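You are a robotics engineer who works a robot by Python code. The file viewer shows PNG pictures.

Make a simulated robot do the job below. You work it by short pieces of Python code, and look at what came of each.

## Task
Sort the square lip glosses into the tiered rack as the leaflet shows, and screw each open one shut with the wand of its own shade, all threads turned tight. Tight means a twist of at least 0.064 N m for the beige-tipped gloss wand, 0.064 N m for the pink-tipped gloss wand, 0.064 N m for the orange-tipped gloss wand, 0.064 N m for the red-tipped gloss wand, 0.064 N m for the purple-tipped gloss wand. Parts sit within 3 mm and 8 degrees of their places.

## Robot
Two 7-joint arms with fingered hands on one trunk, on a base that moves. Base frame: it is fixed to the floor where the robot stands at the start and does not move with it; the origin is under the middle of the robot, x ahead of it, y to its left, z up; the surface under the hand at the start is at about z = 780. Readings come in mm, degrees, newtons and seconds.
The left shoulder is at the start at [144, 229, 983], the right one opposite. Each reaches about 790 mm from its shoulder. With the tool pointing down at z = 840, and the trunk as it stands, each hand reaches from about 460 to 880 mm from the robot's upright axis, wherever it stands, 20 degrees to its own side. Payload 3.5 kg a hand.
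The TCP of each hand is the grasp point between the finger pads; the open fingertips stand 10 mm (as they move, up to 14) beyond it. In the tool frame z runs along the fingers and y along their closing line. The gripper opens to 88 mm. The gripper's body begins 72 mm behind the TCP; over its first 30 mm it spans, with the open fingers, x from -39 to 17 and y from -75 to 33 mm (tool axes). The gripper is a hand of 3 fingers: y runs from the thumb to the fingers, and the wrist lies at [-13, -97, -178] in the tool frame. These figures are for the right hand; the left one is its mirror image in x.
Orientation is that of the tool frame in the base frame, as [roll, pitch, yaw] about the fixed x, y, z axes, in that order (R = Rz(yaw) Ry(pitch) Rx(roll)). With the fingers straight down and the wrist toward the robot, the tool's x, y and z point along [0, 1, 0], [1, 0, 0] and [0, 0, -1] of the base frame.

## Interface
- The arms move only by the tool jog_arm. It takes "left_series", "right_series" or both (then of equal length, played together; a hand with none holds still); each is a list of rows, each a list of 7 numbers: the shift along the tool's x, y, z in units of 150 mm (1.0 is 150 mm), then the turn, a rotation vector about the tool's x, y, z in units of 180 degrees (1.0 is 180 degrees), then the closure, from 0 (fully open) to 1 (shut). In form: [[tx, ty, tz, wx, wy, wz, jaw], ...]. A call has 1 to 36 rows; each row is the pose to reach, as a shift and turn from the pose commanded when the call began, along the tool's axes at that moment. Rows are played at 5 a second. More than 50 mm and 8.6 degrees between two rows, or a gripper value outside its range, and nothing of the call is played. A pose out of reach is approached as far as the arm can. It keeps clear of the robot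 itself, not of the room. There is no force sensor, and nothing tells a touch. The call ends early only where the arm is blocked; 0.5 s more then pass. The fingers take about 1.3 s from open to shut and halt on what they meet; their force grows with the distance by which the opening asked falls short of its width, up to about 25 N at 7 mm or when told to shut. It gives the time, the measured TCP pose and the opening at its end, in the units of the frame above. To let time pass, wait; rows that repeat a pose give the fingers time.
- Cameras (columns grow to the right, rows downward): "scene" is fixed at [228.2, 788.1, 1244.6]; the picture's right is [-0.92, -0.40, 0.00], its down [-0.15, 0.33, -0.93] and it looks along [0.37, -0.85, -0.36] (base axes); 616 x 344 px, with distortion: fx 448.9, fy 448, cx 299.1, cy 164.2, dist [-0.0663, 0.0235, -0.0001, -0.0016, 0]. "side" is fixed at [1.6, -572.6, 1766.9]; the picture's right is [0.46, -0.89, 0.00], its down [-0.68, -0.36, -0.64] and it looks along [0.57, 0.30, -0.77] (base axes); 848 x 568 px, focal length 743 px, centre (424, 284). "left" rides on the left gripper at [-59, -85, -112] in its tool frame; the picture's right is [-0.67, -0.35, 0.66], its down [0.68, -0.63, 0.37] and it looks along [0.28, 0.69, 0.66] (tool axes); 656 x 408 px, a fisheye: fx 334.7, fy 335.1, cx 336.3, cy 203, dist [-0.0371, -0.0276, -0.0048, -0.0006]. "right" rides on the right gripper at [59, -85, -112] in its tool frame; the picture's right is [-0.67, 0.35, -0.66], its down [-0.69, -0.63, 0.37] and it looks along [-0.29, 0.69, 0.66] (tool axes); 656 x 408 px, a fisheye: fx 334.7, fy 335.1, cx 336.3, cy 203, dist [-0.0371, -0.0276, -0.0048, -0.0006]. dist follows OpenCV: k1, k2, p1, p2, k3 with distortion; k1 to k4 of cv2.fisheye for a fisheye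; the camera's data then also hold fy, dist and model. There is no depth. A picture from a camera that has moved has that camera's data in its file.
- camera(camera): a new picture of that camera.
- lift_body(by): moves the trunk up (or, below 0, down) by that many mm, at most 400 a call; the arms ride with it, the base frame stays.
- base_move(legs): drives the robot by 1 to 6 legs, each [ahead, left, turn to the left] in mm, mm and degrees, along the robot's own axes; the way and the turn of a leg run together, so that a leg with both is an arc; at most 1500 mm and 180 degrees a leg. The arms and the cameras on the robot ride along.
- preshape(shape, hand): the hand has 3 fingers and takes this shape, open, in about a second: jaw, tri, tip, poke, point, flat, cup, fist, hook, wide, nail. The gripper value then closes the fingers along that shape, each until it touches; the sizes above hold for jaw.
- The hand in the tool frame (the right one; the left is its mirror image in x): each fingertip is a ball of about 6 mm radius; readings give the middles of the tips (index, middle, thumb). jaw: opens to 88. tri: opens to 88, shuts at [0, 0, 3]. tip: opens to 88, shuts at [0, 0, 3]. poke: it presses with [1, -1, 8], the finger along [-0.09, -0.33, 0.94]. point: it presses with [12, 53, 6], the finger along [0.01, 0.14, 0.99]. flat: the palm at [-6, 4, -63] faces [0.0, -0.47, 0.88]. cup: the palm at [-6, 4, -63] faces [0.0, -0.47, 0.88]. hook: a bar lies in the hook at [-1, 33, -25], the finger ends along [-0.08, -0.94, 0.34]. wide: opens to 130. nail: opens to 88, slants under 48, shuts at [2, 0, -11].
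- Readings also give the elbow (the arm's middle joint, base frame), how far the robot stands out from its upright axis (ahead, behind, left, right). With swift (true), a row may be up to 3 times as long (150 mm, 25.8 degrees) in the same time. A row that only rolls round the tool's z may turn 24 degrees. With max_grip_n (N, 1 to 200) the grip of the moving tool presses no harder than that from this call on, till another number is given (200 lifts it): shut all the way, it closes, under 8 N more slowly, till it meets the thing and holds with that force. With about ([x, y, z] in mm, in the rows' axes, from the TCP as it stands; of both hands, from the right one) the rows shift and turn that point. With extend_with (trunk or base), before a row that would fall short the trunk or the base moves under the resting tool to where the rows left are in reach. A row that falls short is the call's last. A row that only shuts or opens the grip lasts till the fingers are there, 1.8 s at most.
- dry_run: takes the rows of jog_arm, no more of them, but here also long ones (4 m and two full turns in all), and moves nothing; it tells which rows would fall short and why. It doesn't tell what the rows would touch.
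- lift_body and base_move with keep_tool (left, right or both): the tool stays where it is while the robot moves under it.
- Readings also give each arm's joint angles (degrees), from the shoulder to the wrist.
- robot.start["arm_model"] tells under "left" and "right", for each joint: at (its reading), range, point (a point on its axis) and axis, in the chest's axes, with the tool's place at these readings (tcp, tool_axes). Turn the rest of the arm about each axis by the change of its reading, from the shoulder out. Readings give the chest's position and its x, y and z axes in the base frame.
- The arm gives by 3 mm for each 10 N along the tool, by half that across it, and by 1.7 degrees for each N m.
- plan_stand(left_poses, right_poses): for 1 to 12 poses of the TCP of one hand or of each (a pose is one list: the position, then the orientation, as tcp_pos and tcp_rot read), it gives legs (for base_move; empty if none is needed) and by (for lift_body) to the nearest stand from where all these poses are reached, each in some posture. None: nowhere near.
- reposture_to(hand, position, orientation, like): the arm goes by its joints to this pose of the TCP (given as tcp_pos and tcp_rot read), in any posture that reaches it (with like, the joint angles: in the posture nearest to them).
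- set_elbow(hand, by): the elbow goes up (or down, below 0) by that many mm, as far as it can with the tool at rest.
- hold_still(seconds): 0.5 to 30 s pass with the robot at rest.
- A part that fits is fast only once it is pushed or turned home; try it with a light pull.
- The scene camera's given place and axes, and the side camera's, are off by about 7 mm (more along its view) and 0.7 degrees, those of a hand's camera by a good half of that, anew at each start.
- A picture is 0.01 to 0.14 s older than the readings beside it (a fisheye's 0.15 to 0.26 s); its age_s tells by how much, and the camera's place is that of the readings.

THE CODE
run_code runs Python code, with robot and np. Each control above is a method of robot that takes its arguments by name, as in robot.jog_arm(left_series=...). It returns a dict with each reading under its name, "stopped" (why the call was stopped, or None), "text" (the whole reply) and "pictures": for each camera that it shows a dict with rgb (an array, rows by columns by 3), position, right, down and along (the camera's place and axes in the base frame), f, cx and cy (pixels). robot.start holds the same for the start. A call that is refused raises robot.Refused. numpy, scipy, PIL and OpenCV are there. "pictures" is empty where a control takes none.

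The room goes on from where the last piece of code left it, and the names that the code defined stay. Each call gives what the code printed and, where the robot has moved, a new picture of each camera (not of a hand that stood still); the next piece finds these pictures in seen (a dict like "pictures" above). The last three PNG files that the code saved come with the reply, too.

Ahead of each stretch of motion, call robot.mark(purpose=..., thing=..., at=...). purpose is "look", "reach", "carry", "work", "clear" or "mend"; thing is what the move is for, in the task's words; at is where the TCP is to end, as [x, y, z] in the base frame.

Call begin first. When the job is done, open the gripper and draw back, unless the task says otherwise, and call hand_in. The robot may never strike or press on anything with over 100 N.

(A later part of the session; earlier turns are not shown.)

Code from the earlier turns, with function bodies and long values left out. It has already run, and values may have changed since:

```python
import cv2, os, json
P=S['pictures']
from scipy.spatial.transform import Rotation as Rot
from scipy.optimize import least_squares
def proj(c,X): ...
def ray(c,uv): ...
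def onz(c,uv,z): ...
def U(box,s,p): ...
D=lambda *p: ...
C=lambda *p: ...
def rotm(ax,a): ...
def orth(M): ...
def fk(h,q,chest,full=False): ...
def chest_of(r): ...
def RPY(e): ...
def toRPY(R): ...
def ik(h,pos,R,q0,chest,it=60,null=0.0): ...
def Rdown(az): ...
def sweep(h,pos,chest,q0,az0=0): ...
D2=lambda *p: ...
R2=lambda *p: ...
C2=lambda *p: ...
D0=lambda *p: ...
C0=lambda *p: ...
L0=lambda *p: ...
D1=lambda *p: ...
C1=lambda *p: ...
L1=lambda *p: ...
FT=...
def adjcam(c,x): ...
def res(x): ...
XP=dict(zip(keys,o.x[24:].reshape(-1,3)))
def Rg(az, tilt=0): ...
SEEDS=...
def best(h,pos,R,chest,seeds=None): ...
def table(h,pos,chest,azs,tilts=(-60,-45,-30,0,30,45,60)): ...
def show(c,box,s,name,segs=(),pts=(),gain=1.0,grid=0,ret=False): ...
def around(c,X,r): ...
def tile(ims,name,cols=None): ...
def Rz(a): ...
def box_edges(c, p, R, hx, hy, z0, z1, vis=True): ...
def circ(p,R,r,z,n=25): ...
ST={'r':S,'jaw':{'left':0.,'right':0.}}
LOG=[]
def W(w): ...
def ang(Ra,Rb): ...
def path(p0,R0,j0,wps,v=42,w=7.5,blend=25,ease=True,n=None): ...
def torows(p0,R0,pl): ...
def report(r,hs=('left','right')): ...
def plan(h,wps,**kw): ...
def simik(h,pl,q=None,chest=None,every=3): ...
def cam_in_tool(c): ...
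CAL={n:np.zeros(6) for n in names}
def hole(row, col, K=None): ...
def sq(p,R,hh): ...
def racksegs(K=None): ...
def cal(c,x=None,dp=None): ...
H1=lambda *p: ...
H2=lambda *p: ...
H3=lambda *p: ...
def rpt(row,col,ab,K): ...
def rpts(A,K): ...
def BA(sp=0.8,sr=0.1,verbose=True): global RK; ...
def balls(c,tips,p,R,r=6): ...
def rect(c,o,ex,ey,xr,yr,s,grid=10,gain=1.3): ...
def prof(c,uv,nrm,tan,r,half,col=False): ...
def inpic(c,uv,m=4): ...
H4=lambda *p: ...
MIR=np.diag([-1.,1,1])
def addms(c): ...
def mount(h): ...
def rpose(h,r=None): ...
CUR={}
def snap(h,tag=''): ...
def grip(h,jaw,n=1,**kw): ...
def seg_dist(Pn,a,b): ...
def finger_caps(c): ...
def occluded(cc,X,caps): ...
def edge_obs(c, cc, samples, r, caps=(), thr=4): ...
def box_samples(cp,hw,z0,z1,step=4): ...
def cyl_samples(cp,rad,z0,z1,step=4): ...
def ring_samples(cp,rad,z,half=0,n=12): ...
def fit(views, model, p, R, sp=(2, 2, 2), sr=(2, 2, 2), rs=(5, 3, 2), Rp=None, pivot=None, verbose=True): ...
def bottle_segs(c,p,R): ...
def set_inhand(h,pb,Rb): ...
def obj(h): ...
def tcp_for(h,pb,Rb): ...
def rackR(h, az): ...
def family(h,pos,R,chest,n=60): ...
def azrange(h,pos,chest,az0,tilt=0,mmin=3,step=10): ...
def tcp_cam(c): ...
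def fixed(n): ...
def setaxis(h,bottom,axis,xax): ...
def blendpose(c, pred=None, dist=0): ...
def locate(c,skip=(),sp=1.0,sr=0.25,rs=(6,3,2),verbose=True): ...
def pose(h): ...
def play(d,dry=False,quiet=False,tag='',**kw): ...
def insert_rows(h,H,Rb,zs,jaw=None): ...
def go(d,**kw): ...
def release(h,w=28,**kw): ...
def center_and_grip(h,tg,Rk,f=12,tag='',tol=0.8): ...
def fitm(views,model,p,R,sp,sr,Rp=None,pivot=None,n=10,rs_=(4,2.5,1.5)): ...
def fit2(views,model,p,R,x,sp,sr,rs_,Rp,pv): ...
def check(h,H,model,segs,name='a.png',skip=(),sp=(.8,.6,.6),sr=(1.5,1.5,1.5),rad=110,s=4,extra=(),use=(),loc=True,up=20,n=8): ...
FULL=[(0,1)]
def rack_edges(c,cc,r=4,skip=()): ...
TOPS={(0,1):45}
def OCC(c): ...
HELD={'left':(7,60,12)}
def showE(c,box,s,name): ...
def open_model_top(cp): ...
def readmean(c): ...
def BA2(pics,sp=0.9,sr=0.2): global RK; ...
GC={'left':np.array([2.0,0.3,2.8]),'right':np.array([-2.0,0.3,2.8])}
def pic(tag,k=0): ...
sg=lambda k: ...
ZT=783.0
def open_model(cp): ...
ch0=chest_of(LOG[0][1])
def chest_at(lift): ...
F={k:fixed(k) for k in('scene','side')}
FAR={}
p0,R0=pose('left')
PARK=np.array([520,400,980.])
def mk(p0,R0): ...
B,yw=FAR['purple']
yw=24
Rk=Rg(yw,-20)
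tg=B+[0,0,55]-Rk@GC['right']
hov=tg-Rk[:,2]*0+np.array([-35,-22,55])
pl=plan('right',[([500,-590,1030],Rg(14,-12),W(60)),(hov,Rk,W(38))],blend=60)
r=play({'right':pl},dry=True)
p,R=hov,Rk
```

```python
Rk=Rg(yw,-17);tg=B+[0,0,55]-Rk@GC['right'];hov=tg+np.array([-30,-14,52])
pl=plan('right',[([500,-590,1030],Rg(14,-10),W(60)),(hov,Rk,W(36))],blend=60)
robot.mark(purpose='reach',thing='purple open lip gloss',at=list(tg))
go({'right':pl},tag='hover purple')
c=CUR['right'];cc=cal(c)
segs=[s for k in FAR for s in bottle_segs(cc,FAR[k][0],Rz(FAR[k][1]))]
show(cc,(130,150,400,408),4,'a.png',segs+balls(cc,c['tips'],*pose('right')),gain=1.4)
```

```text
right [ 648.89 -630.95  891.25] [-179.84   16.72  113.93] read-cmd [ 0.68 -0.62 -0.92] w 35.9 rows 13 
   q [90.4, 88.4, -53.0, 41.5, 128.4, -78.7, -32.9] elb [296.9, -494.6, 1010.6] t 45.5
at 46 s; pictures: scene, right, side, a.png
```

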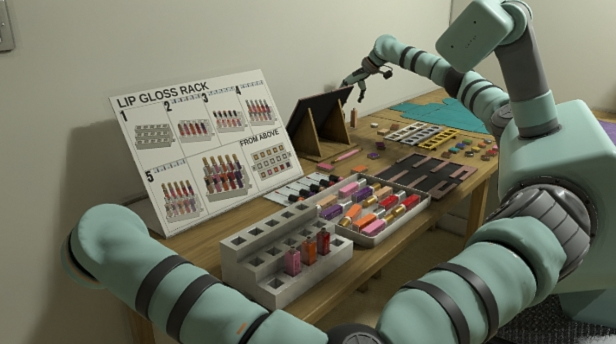

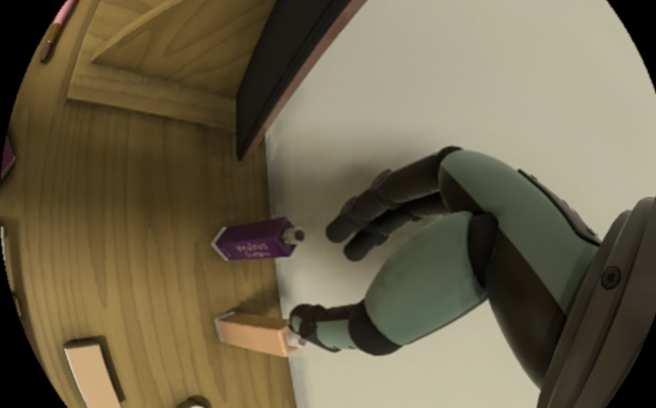

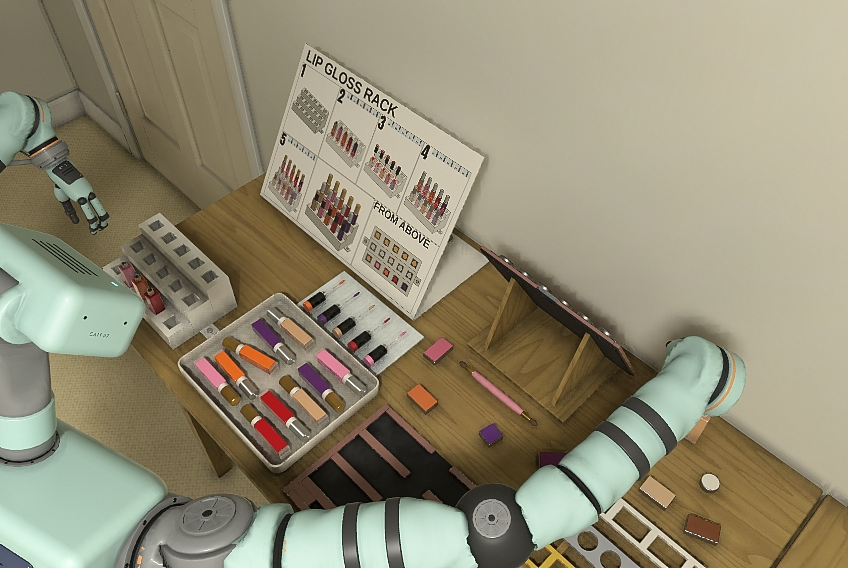

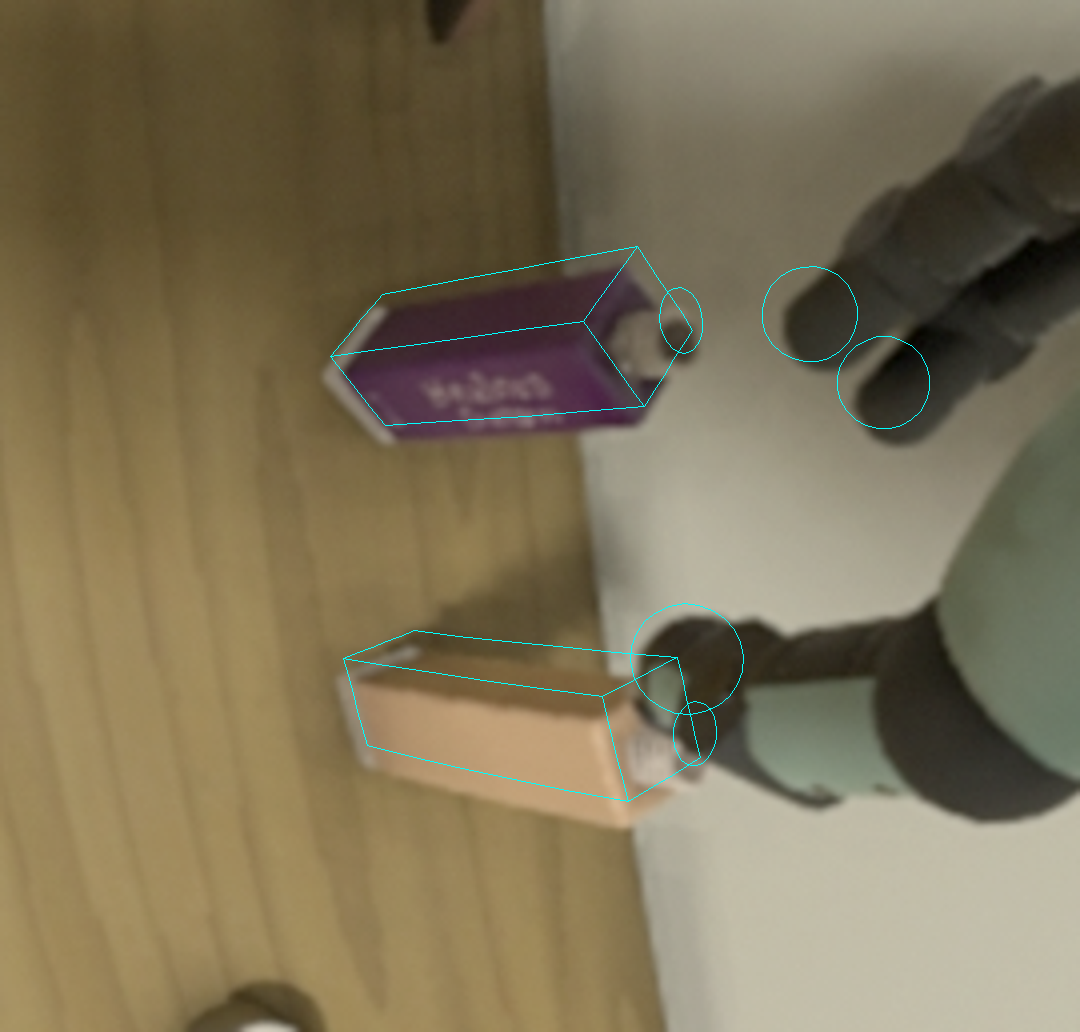

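```python
SIDE1=snap('side');SCENE1=snap('scene')
cl=pic('at red');cr=CUR['right']
M_=np.float32([[-1,0,2*336.3],[0,1,0]]);lm=dict(cl);lm['rgb']=cv2.warpAffine(cl['rgb'],M_,(656,408),flags=cv2.INTER_CUBIC)
a=show(lm,(280,130,520,370),4,'',gain=1.9,ret=True);b=show(cr,(280,130,520,370),4,'',gain=1.9,ret=True);tile([a,b],'a.png')
print(cl['tips'],cr['tips'])
```

```text
[[-4.6, 23.8, 3.6], [8.6, 24.5, 2.6], [0.6, -23.6, 2.6]] [[5.4, 23.6, 3.4], [-8.4, 23.9, 3.2], [-0.4, -25.2, 2.7]]
at 46 s; pictures: a.png
```

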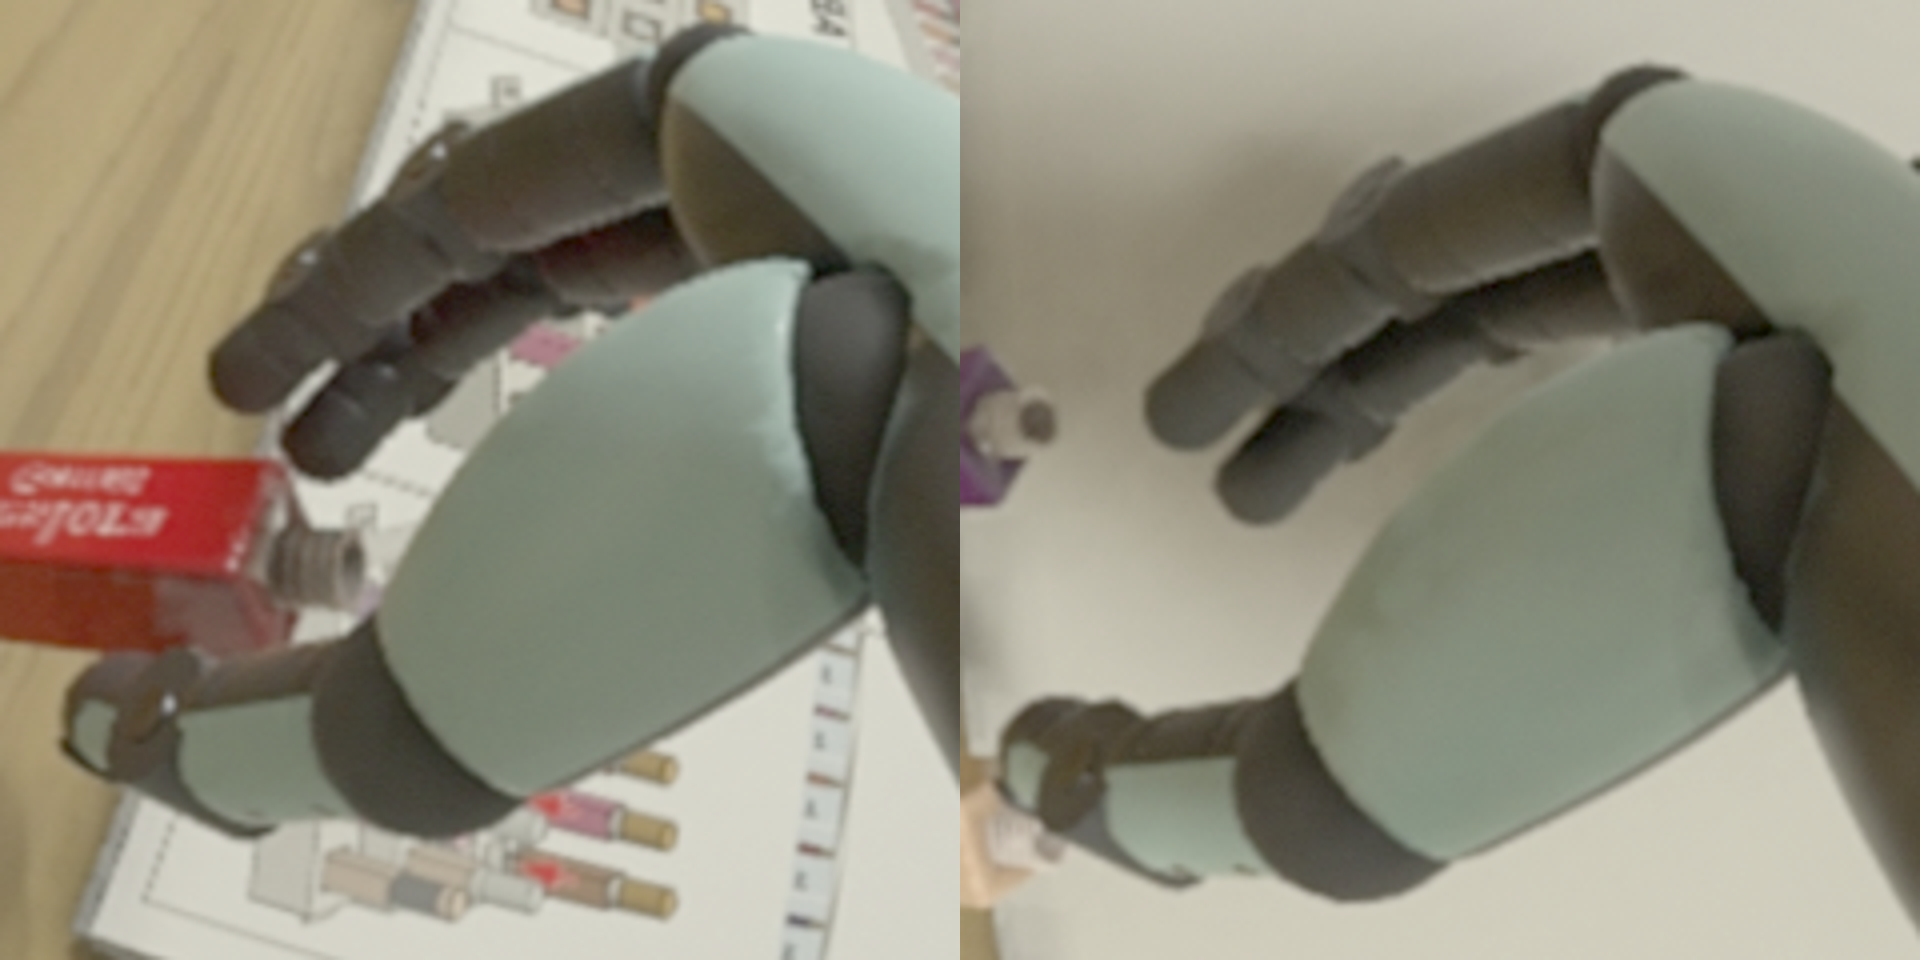

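```python
cor=[((208,372),(183,408),168),((325,481),(298,525),175),((712,22),(688,63),144),((668,92),(646,143),125),((808,268),(772,338),84),((868,590),(828,660),71),((310,695),(276,760),110),((180,718),(148,768),122),((113,708),(85,754),135),((378,622),(338,690),100)]
def toolcam(h,x):
    t,M=mount(h);base=P[h];d={k:base[k] for k in('f','fy','cx','cy','dist','model')};d['position']=t+x[:3]
    d['right'],d['down'],d['along']=M@Rot.from_rotvec(np.radians(x[3:])).as_matrix().T;return d
tl=toolcam('left',CAL['left']);FP=[];FU=[]
for a,b,dep in cor:
    uv=U((280,130),4,a);uv[0]=2*336.3-uv[0];FP.append(MIR@(tl['position']+ray(tl,uv)[0]*dep));FU.append(U((280,130),4,b))
FP=np.array(FP);FU=np.array(FU);print(FP)
f=lambda x:np.r_[((proj(toolcam('right',x),FP)-FU)/0.8).ravel(),x[:3]/2.5,x[3:]/.25]
o=least_squares(f,np.zeros(6));print(o.x,(o.fun[:20]*.8).reshape(-1,2).T,np.sqrt(np.diag(np.linalg.inv(o.jac.T@o.jac))))
CAL['right']=o.x.copy()
c=CUR['right'];cc=cal(c)
for k in FAR:
    B,Rb=fitm([(c,cc)],open_model,FAR[k][0],Rz(FAR[k][1]),(3,3,1.0),(.05,.05,4),rs_=(7,3,1.5));print(k,B,toRPY(Rb),B-FAR[k][0]);FAR[k]=(B,toRPY(Rb)[2])
segs=[s for k in FAR for s in bottle_segs(cc,FAR[k][0],Rz(FAR[k][1]))]
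show(cc,(130,150,400,408),4,'a.png',segs+balls(cc,c['tips'],*pose('right')),gain=1.4)
```

```text
[[  6.72  25.55   6.29]
 [-14.88  25.18   5.07]
 [  7.49  43.61 -66.53]
 [ 11.92  23.34 -65.81]
 [ 15.32 -17.21 -83.52]
 [ 10.02 -39.1  -85.58]
 [  3.07 -29.03 -33.17]
 [  3.47 -28.84 -16.7 ]
 [  2.63 -24.81  -2.8 ]
 [  8.2  -28.1  -44.71]]
[ 1.36  5.07 -0.2  -0.45  0.08 -0.22] [[-0.17  0.65  0.16 -1.16  0.54 -0.34 -0.04  0.08 -0.34  0.87]
 [ 1.66 -0.55  0.43 -0.73 -0.79  2.57 -2.28  0.39  0.53 -1.94]] [0.37 0.3  0.24 0.12 0.15 0.16]
fit n 67/70 in 60 x [ 1.92  0.58 -0.52  0.   -0.    3.63] sd [0.66 0.2  0.64 0.05 0.05 0.81] costs [np.float64(15.3), np.float64(15.4), np.float64(15.7), np.float64(15.7)]
purple [ 681.58 -618.18  782.46] [ 0.   -0.   26.13] [ 1.92  0.58 -0.52]
fit n 45/70 in 40 x [ 1.18  1.09  0.52  0.01 -0.    1.07] sd [0.58 0.47 0.84 0.05 0.05 0.93] costs [np.float64(33.8), np.float64(33.9), np.float64(33.9), np.float64(33.9)]
beige [ 655.56 -672.64  783.48] [ 0.01 -0.   -9.38] [1.18 1.09 0.52]
at 46 s; pictures: a.png
```

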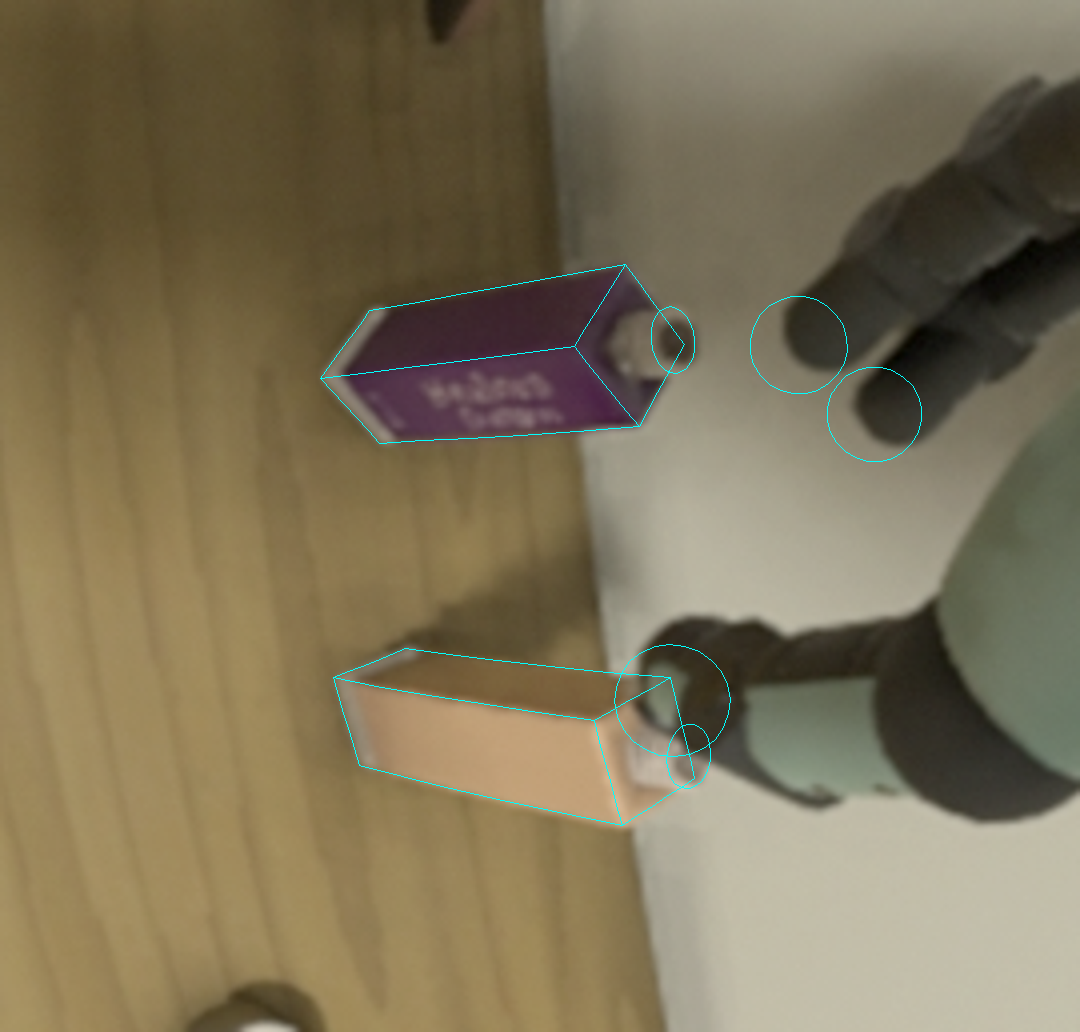

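```python
B,yw=FAR['purple'];B=B+[-.5,0,0.3];yw=25.5
Rk=Rg(yw,-17);tg=B+[0,0,55]-Rk@GC['right']
go({'right':plan('right',[(tg+[-2,-1,36],Rk,W(35),25),(tg,Rk,W(33),20)],blend=12)},tag='at purple')
c=CUR['right'];cc=cal(c)
pb,Rb=fitm([(c,cc)],open_model,B,Rz(yw),(1.5,1.5,1.5),(.2,.2,2));print(pb,toRPY(Rb))
p,R=pose('right');print('grip point in tool',R.T@(pb+Rb[:,2]*55-p))
show(cc,(195,180,415,400),4,'b.png',bottle_segs(cc,pb,Rb),gain=1.6)
```

```text
right [ 680.28 -615.3   839.01] [180.    16.94 115.58] read-cmd [ 1.67  1.39 -2.17] w 32.2 rows 5 
   q [89.6, 82.4, -58.0, 37.1, 130.0, -71.2, -39.4] elb [321.7, -481.5, 986.1] t 46.9
fit n 35/70 in 32 x [-0.11 -0.78 -0.69  0.13 -0.03  1.54] sd [0.64 0.3  0.73 0.17 0.19 0.82] costs [np.float64(42.3), np.float64(42.3), np.float64(43.9), np.float64(44.0)]
[ 680.97 -618.96  782.07] [ 0.1  -0.08 27.04]
grip point in tool [-2.97 -1.04  2.93]
at 47 s; pictures: scene, right, side, b.png
```

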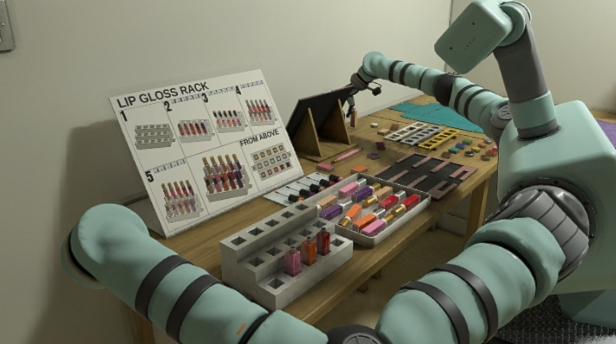

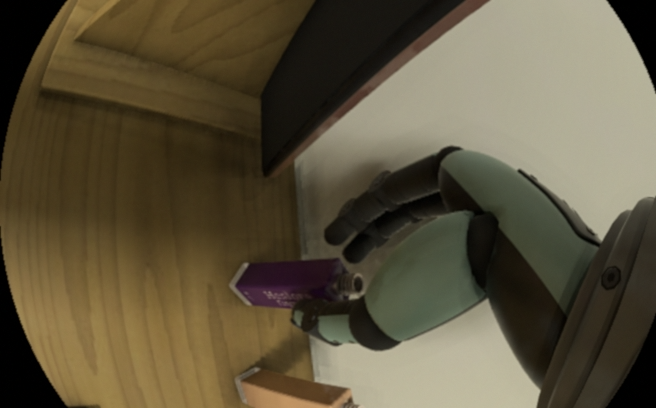

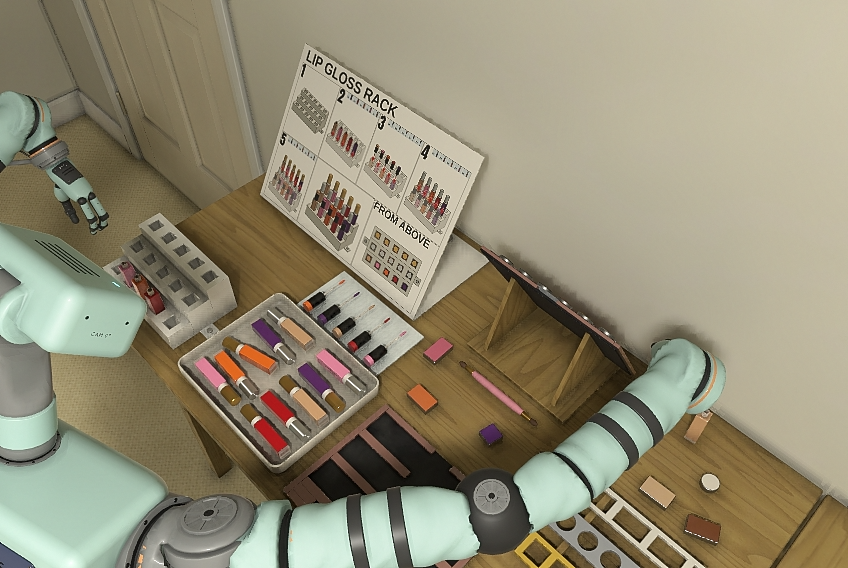

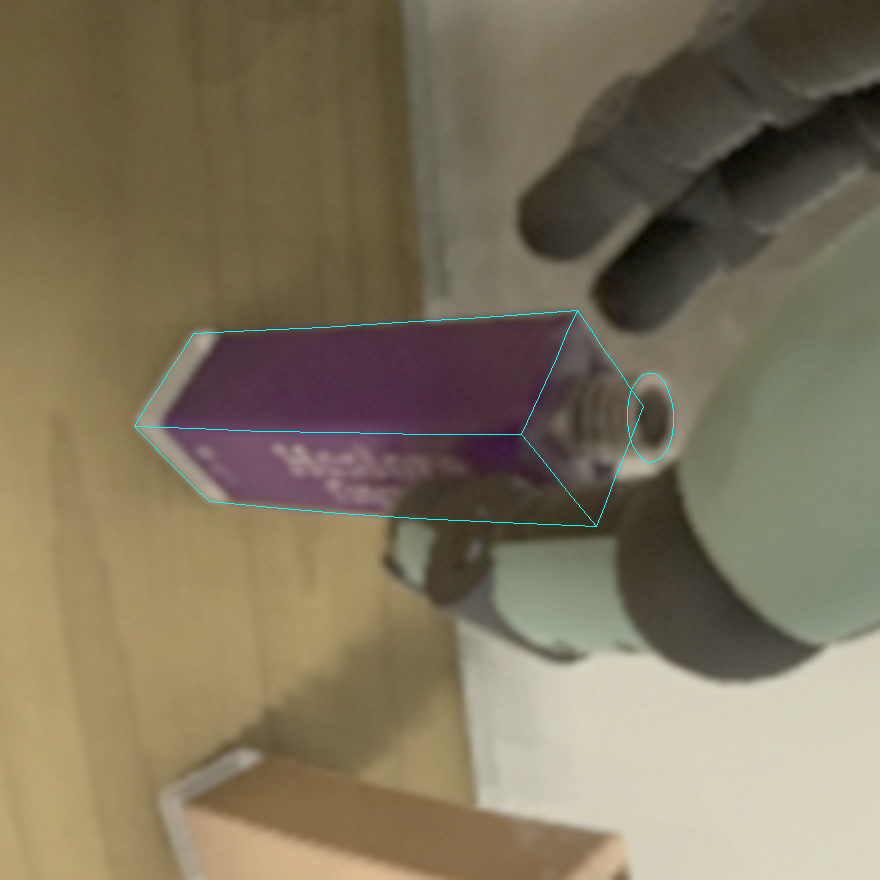

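```python
Rk=Rg(26.3,-17)
center_and_grip('right',pb+[0,0,55]-Rk@GC['right'],Rk,tag='purple held',tol=1.0)
c=CUR['right'];cc=cal(c);p,R=pose('right')
pb,Rb=fitm([(c,cc)],open_model,pb,Rb,(1.5,1.,1.5),(2,2,2),Rp=R,pivot=(0,0,55));set_inhand('right',pb,Rb)
show(cc,(195,180,415,400),4,'b.png',bottle_segs(cc,pb,Rb),gain=1.6)
HELD['right']=(7,60,12)
Rb2=rackR('right',72);H=hole(0,4)
p1,R1=tcp_for('right',H+[0,0,12],Rb2);p0,R0=pose('right')
def slerp(Ra,Rb,s): return Ra@Rot.from_rotvec(s*Rot.from_matrix(Ra.T@Rb).as_rotvec()).as_matrix()
pl=plan('right',[(p0+[-8,-4,30],R0,None,22),([580,-620,915],R0,None),([470,-400,935],slerp(R0,R1,.3),None,46),(p1+[-3,-25,40],R1,None,46),(p1,R1,None,22)],blend=50)
simik('right',pl);r=play({'right':pl},dry=True);print(len(pl))
```

```text
right [ 679.46 -616.71  839.02] [-179.95   17.16  116.27] read-cmd [-0.09 -0.19 -0.43] w 13.1 rows 2 
   q [89.3, 82.6, -57.7, 37.2, 130.1, -71.3, -40.3] elb [322.4, -482.0, 986.8] t 48.4
   tips [[5.3, 12.5, 2.8], [-9.9, 12.0, 3.6], [0.1, -13.0, 1.6]]
fit n 32/70 in 26 x [ 0.85  0.61  0.68 -1.4  -0.96 -0.41] sd [0.45 0.67 0.89 0.65 0.51 1.11] costs [np.float64(46.8), np.float64(48.6), np.float64(48.6), np.float64(48.6)]
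in hand [14.21  2.19 56.13] axis [-28.09  -2.36 -95.95] xaxis [ 2.   99.93 -3.05]
0 [ 678. -618.  846.] [ 87.  80. -46.  33. 123. -76. -40.] 0.0 31 [ 331. -475.  979.]
3 [ 606. -619.  902.] [ 62.  94. -19.  58. 124. -83. -26.] 0.0 40 [ 249. -517.  991.]
6 [ 533. -526.  924.] [  7.  94.  41.  91. 123. -89.  -6.] 0.0 41 [ 169. -537.  978.]
9 [ 476. -404.  934.] [ -1.  90.  56. 117. 126. -94.  13.] 0.0 27 [ 148. -539.  970.]
12 [ 462. -270.  933.] [ -1. 106.  53. 130. 123. -77.  24.] 0.0 14 [ 182. -522. 1041.]
15 [ 453. -135.  930.] [ -8. 132.  60. 132. 118. -57.  33.] 0.0 12 [ 240. -446. 1139.]
18 [445.   1. 928.] [-24. 147.  80. 127. 109. -50.  41.] 43.5 0 [ 301. -384. 1148.]
21 [440. 105. 909.] [-24. 147.  80. 131.  98. -36.  41.] 151.8 0 [ 301. -384. 1148.]
23 [442. 119. 886.] [-24. 147.  80. 133.  95. -36.  45.] 173.2 0 [ 301. -384. 1148.]
24
at 48 s; pictures: scene, right, side, b.png
```

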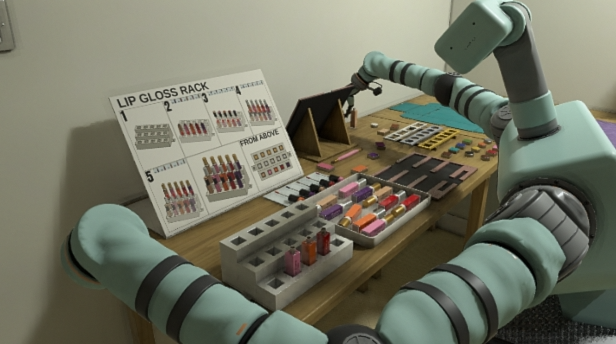

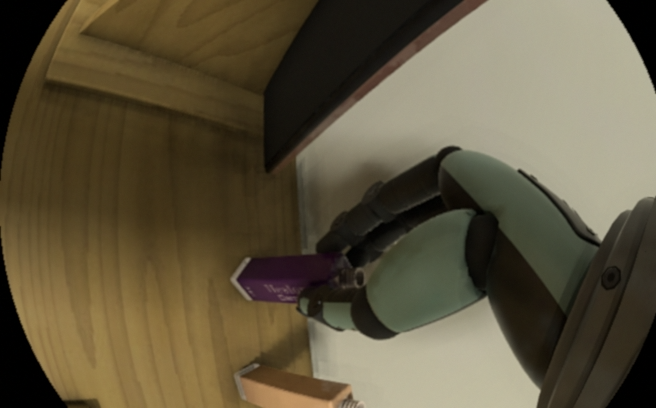

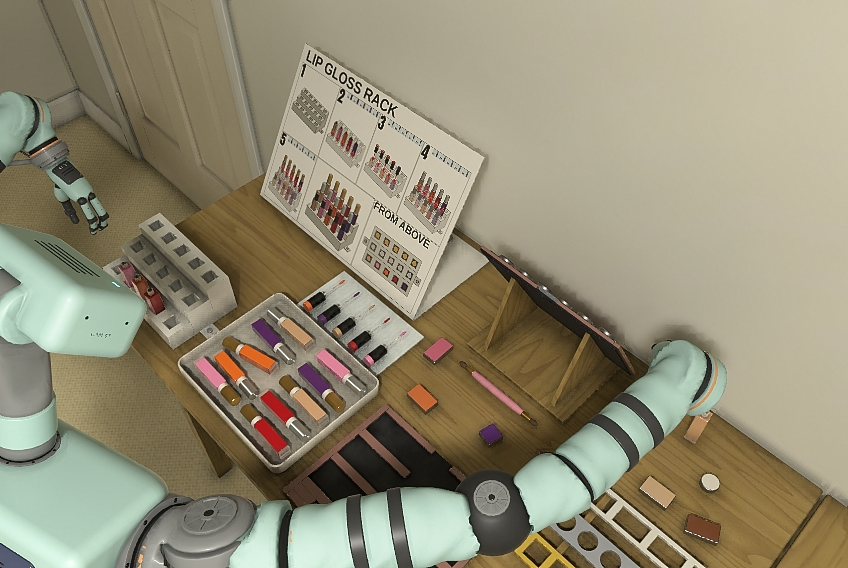

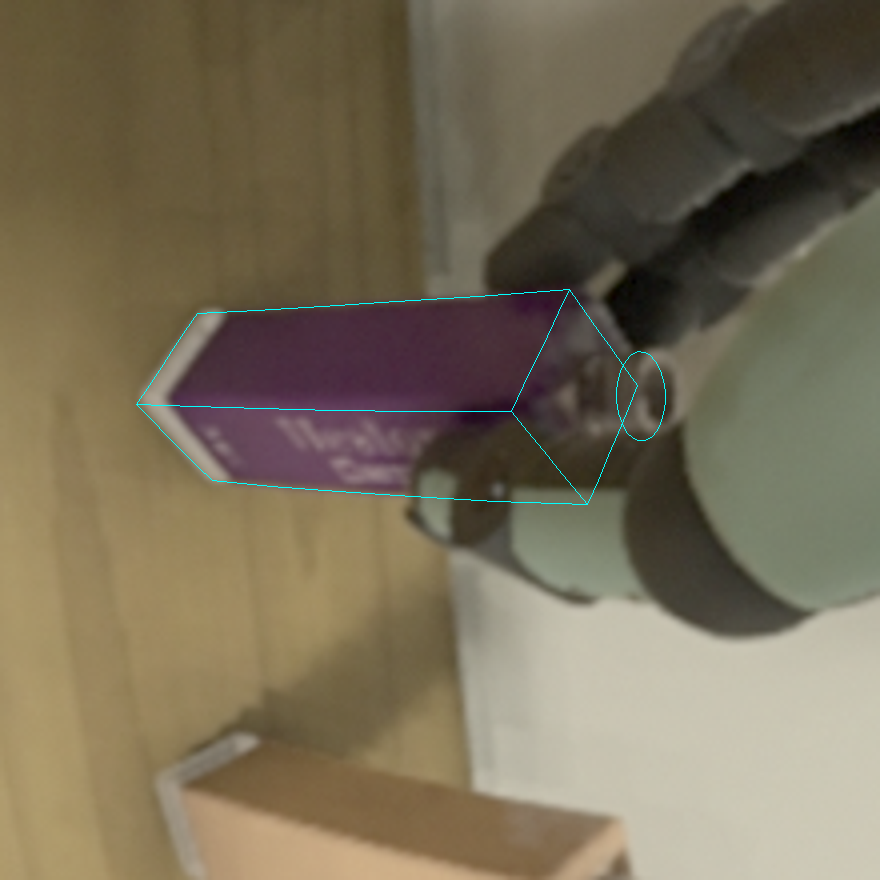

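```python
robot.mark(purpose='carry',thing='purple open lip gloss',at=list(p1-[0,0,39]))
go({'right':pl},tag='purple over f5')
setaxis('right',[14.1,0.8,55.4],[-29.2,-.5,-95.6],[0,1,0])
c=CUR['right'];locate(c,skip=FULL+[(0,4)],sp=2,sr=.4,rs=(8,4,2));showE(c,(100,100,400,408),3,'b.png')
check('right',H,open_model,bottle_segs,skip=FULL+[(0,4)],loc=False,use=('scene',),sp=(1,1,1))
```

```text
right [439.45 120.04 885.77] [-178.62   16.28  161.22] read-cmd [-2.29  1.21 -0.33] w 11.8 rows 24 
   q [114.2, 28.2, -58.2, 115.3, 97.5, -101.9, 66.0] elb [450.7, -223.4, 994.6] t 54.1
locate n 19 in 16 rms px 0.31 shift from first guess [ 0.02 -2.87 -0.29 -0.19  0.11 -0.24]
fit n 93/140 in 72 x [ 0.1   1.56  0.   -1.15  1.21  0.43] sd [0.24 0.29 0.38 0.45 0.42 0.8 ] costs [np.float64(78.0), np.float64(85.4), np.float64(88.7), np.float64(90.8)]
in hand [15.29  3.52 55.07] axis [-31.21  -2.64 -94.97] xaxis [-0.93 99.97 -2.47]
in rack axes: offset [-2.67 -1.81 11.7 ] lean [ 1.94 -0.04] turn -1.9
at 54 s; pictures: scene, right, side, b.png, a.png
```

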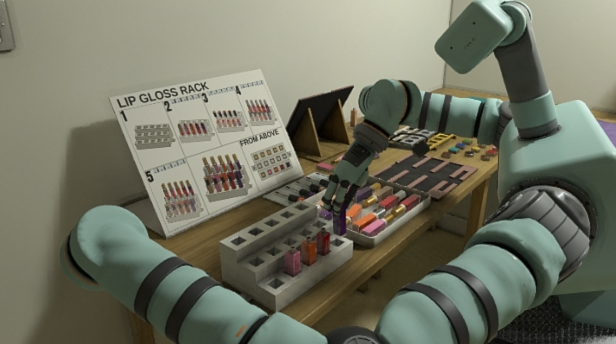

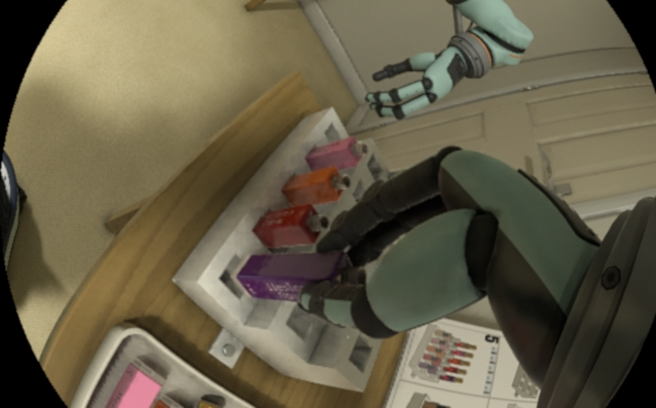

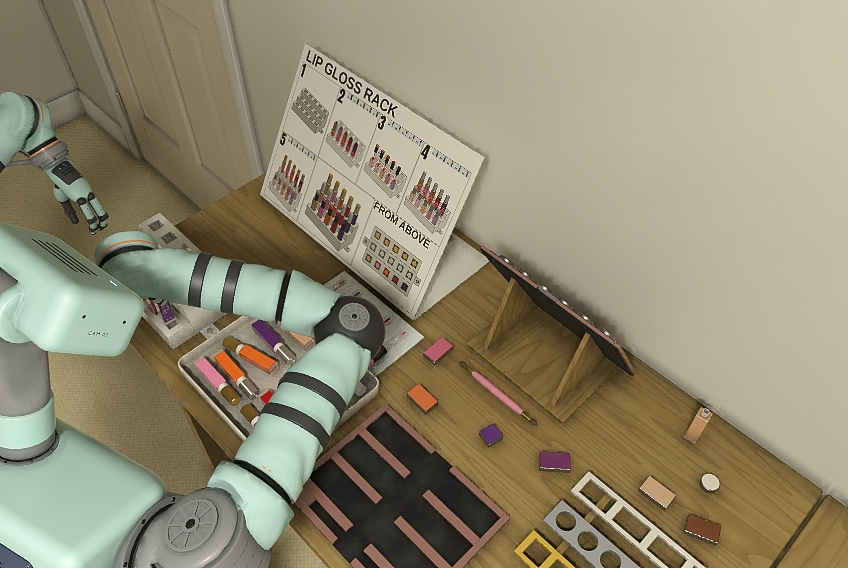

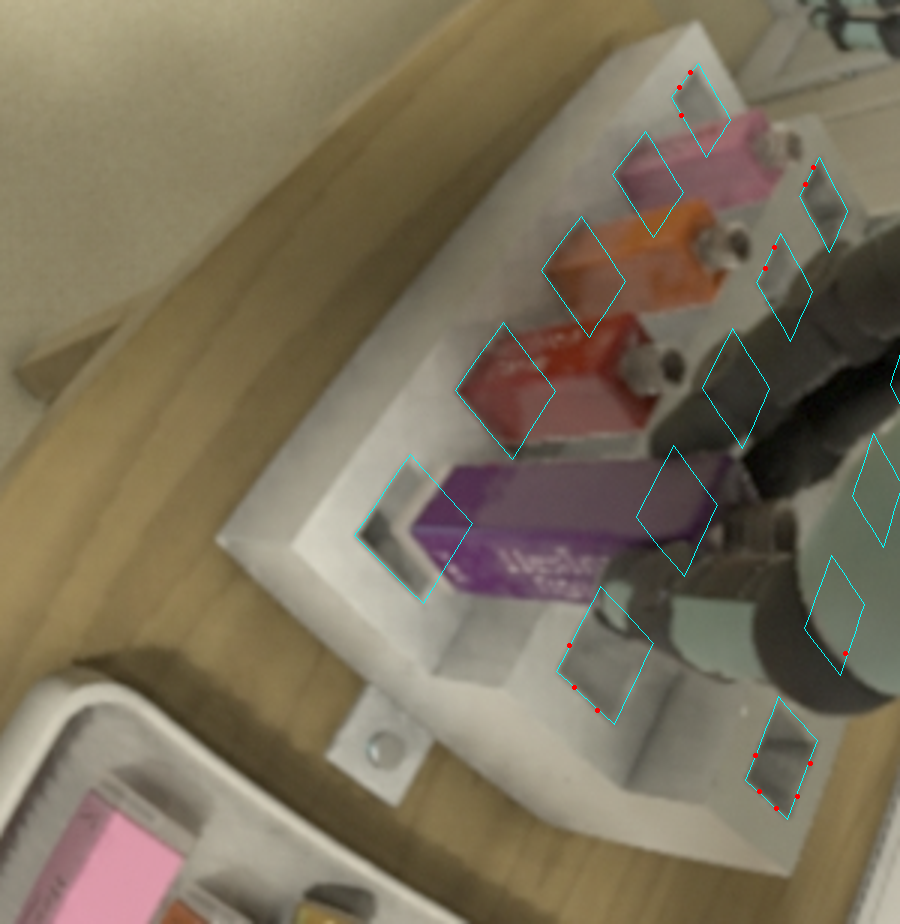

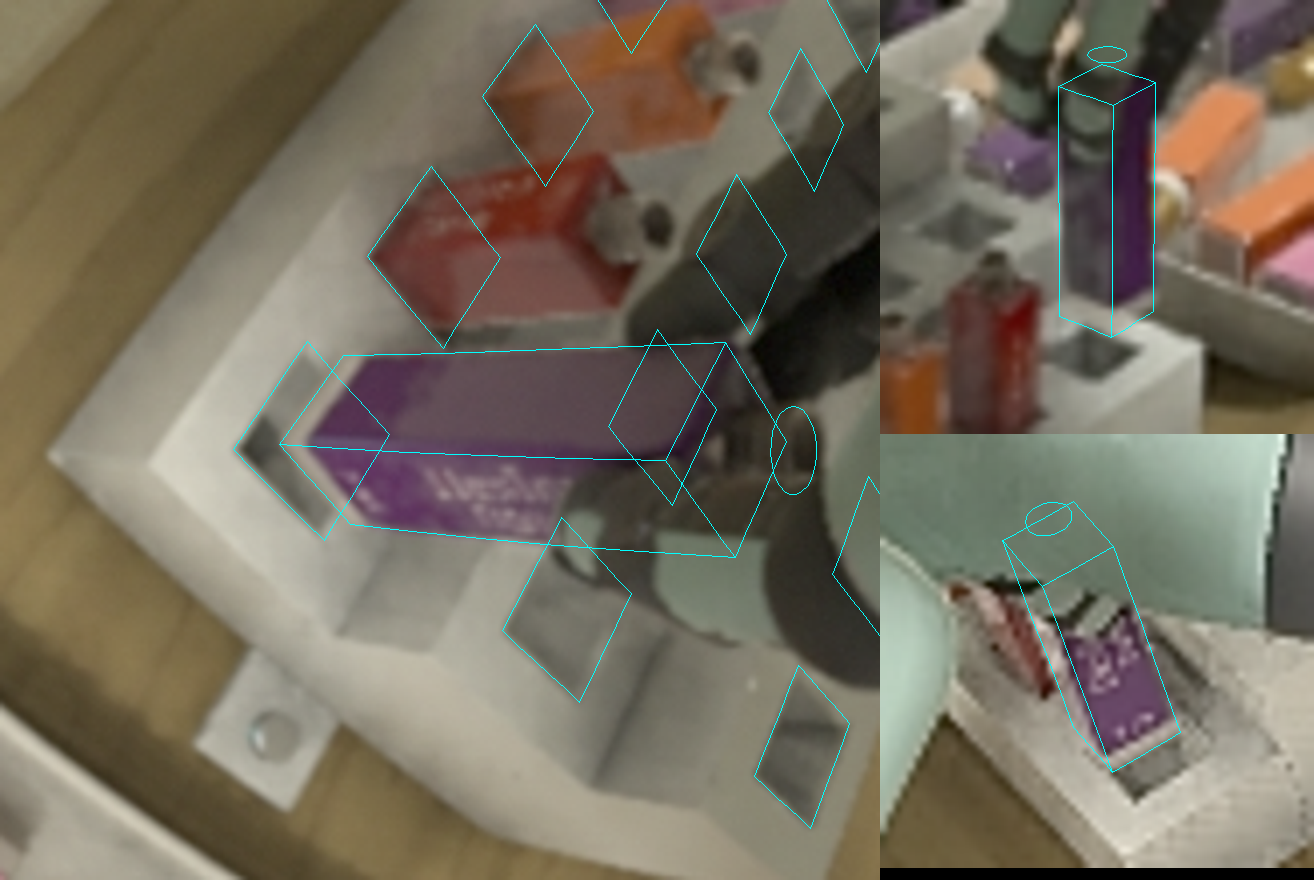

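```python
check('right',H,open_model,bottle_segs,skip=FULL+[(0,4)],loc=False,use=('scene','side'),sp=(.7,.7,.7),n=4,name='c.png');os.remove('c.png')
Rb2=rackR('right',72)
r=go({'right':insert_rows('right',H,Rb2,[8,3,-3,-12,-21,-26.5])},tag='purple in')
check('right',H,open_model_top,bottle_segs,skip=FULL+[(0,4)],up=45,n=0)
```

```text
fit n 151/210 in 107 x [ 0.46  0.44 -0.54  1.09 -0.    2.11] sd [0.19 0.26 0.3  0.43 0.35 0.82] costs [np.float64(111.7), np.float64(111.9), np.float64(112.6), np.float64(112.7)]
in hand [15.63  3.53 54.59] axis [-31.12  -1.99 -95.01] xaxis [-4.62 99.89 -0.58]
in rack axes: offset [-3.12 -1.77 12.07] lean [1.89 0.34] turn -4.3
right [441.66 118.15 846.42] [-178.92   18.12  165.44] read-cmd [ 1.1   2.58 -0.19] w 11.8 rows 6 
   q [106.7, 27.1, -59.5, 117.7, 89.2, -99.8, 59.8] elb [456.4, -230.3, 954.5] t 55.8
locate n 11 in 11 rms px 0.28 shift from first guess [ 0.24 -1.24  0.42 -0.12 -0.08 -0.2 ]
in rack axes: offset [  1.28  -0.51 -26.12] lean [-0.1  -0.02] turn 0.1
at 56 s; pictures: scene, right, side, a.png
```

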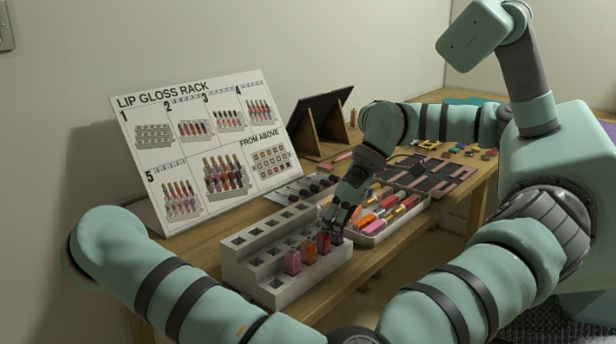

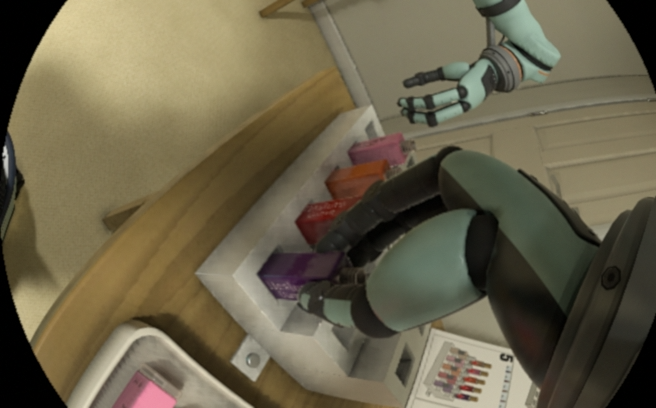

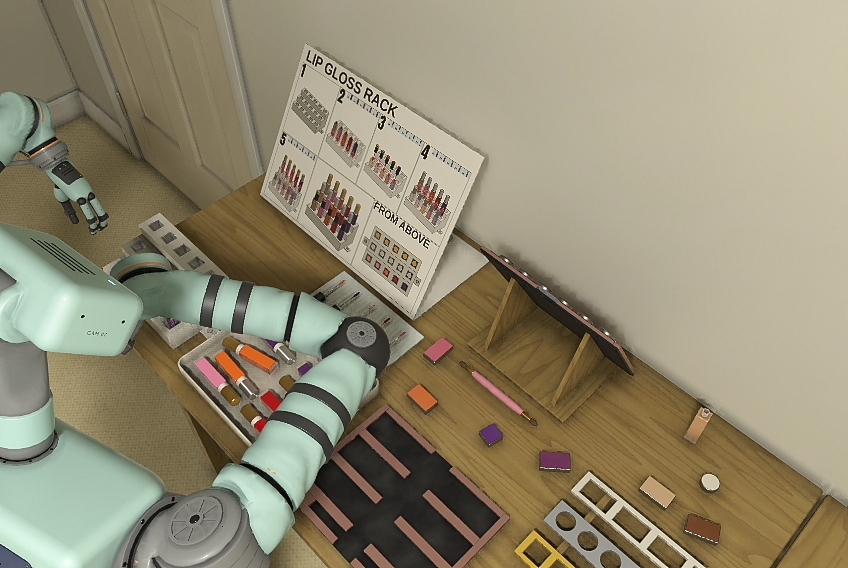

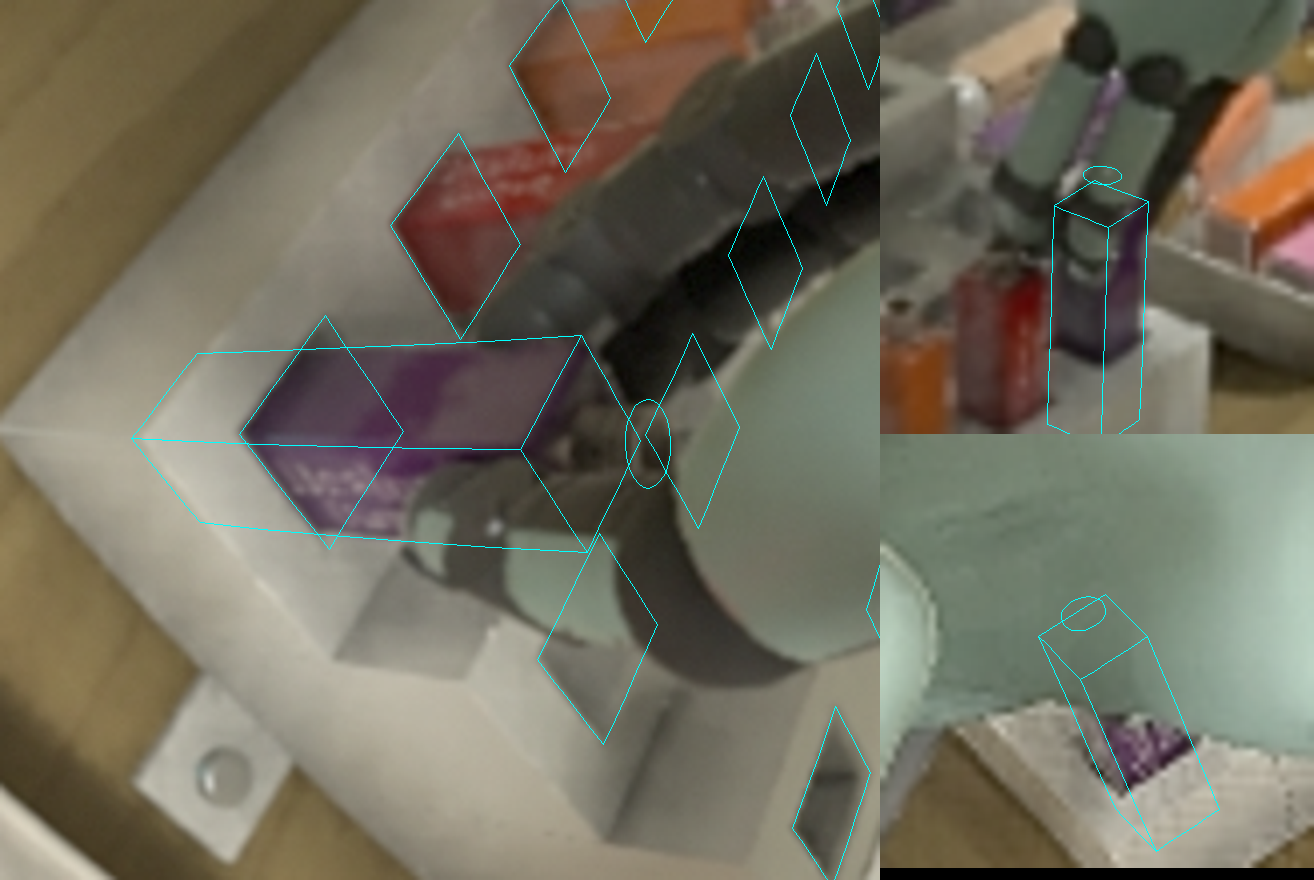

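```python
B,yw=FAR['beige'];B=np.r_[B[:2]-[.7,.7],782.5];yw=-9.6
Rk=Rg(yw,-20);tg=B+[0,0,55]-Rk@GC['right']
def mk(p0,R0): return path(p0,R0,W(25),[(p0+[0,0,55],R0,W(26),22),([460,-250,935],slerp(R0,Rk,.5),W(34),46),([520,-560,925],slerp(R0,Rk,.9),W(36),46),(tg+[-14,0,50],Rk,W(36),40),(tg,Rk,W(34),20)],blend=35)
p0,R0=pose('right');pl=mk(p0,R0);r=play({'right':pl},dry=True);print(len(pl))
if 'every row' in r['text']:
    robot.mark(purpose='clear',thing='purple open lip gloss',at=list(p0+[0,0,55]))
    play({'right':[(p0-R0[:,1]*1.2,R0,W(25))]*3},tag='purple released');HELD.clear();TOPS[(0,4)]=45;FULL.append((0,4))
    robot.mark(purpose='reach',thing='beige open lip gloss',at=list(tg))
    go({'right':mk(*pose('right'))},tag='at beige');c=CUR['right'];cc=cal(c)
    pb,Rb=fitm([(c,cc)],open_model,B,Rz(yw),(2,2,1.5),(.2,.2,2),rs_=(6,3,1.5));print(pb,toRPY(Rb))
    p,R=pose('right');print('grip point in tool',R.T@(pb+Rb[:,2]*55-p))
    show(cc,(195,180,415,400),4,'b.png',bottle_segs(cc,pb,Rb),gain=1.6)
```

```text
26
right [442.   116.48 846.97] [-178.92   18.17  165.42] read-cmd [0.3  3.92 0.23] w 22.3 rows 3 
   q [106.7, 27.2, -59.5, 117.7, 89.4, -99.8, 59.9] elb [453.0, -229.7, 955.6] t 56.8
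right [ 656.1  -667.58  838.75] [-180.     19.93   80.6 ] read-cmd [ 1.09  2.99 -0.71] w 34.6 rows 26 
   q [83.6, 86.7, -54.3, 49.1, 96.0, -65.2, 8.0] elb [299.5, -493.0, 989.8] t 63.1
fit n 41/70 in 38 x [ 1.6  -0.09 -0.72  0.06 -0.11 -0.48] sd [0.35 0.57 0.61 0.18 0.18 0.77] costs [np.float64(38.0), np.float64(38.0), np.float64(38.0), np.float64(38.0)]
[ 656.46 -673.43  781.78] [  0.08  -0.1  -10.08]
grip point in tool [-4.77  1.21  3.83]
at 63 s; pictures: scene, right, side, b.png
```

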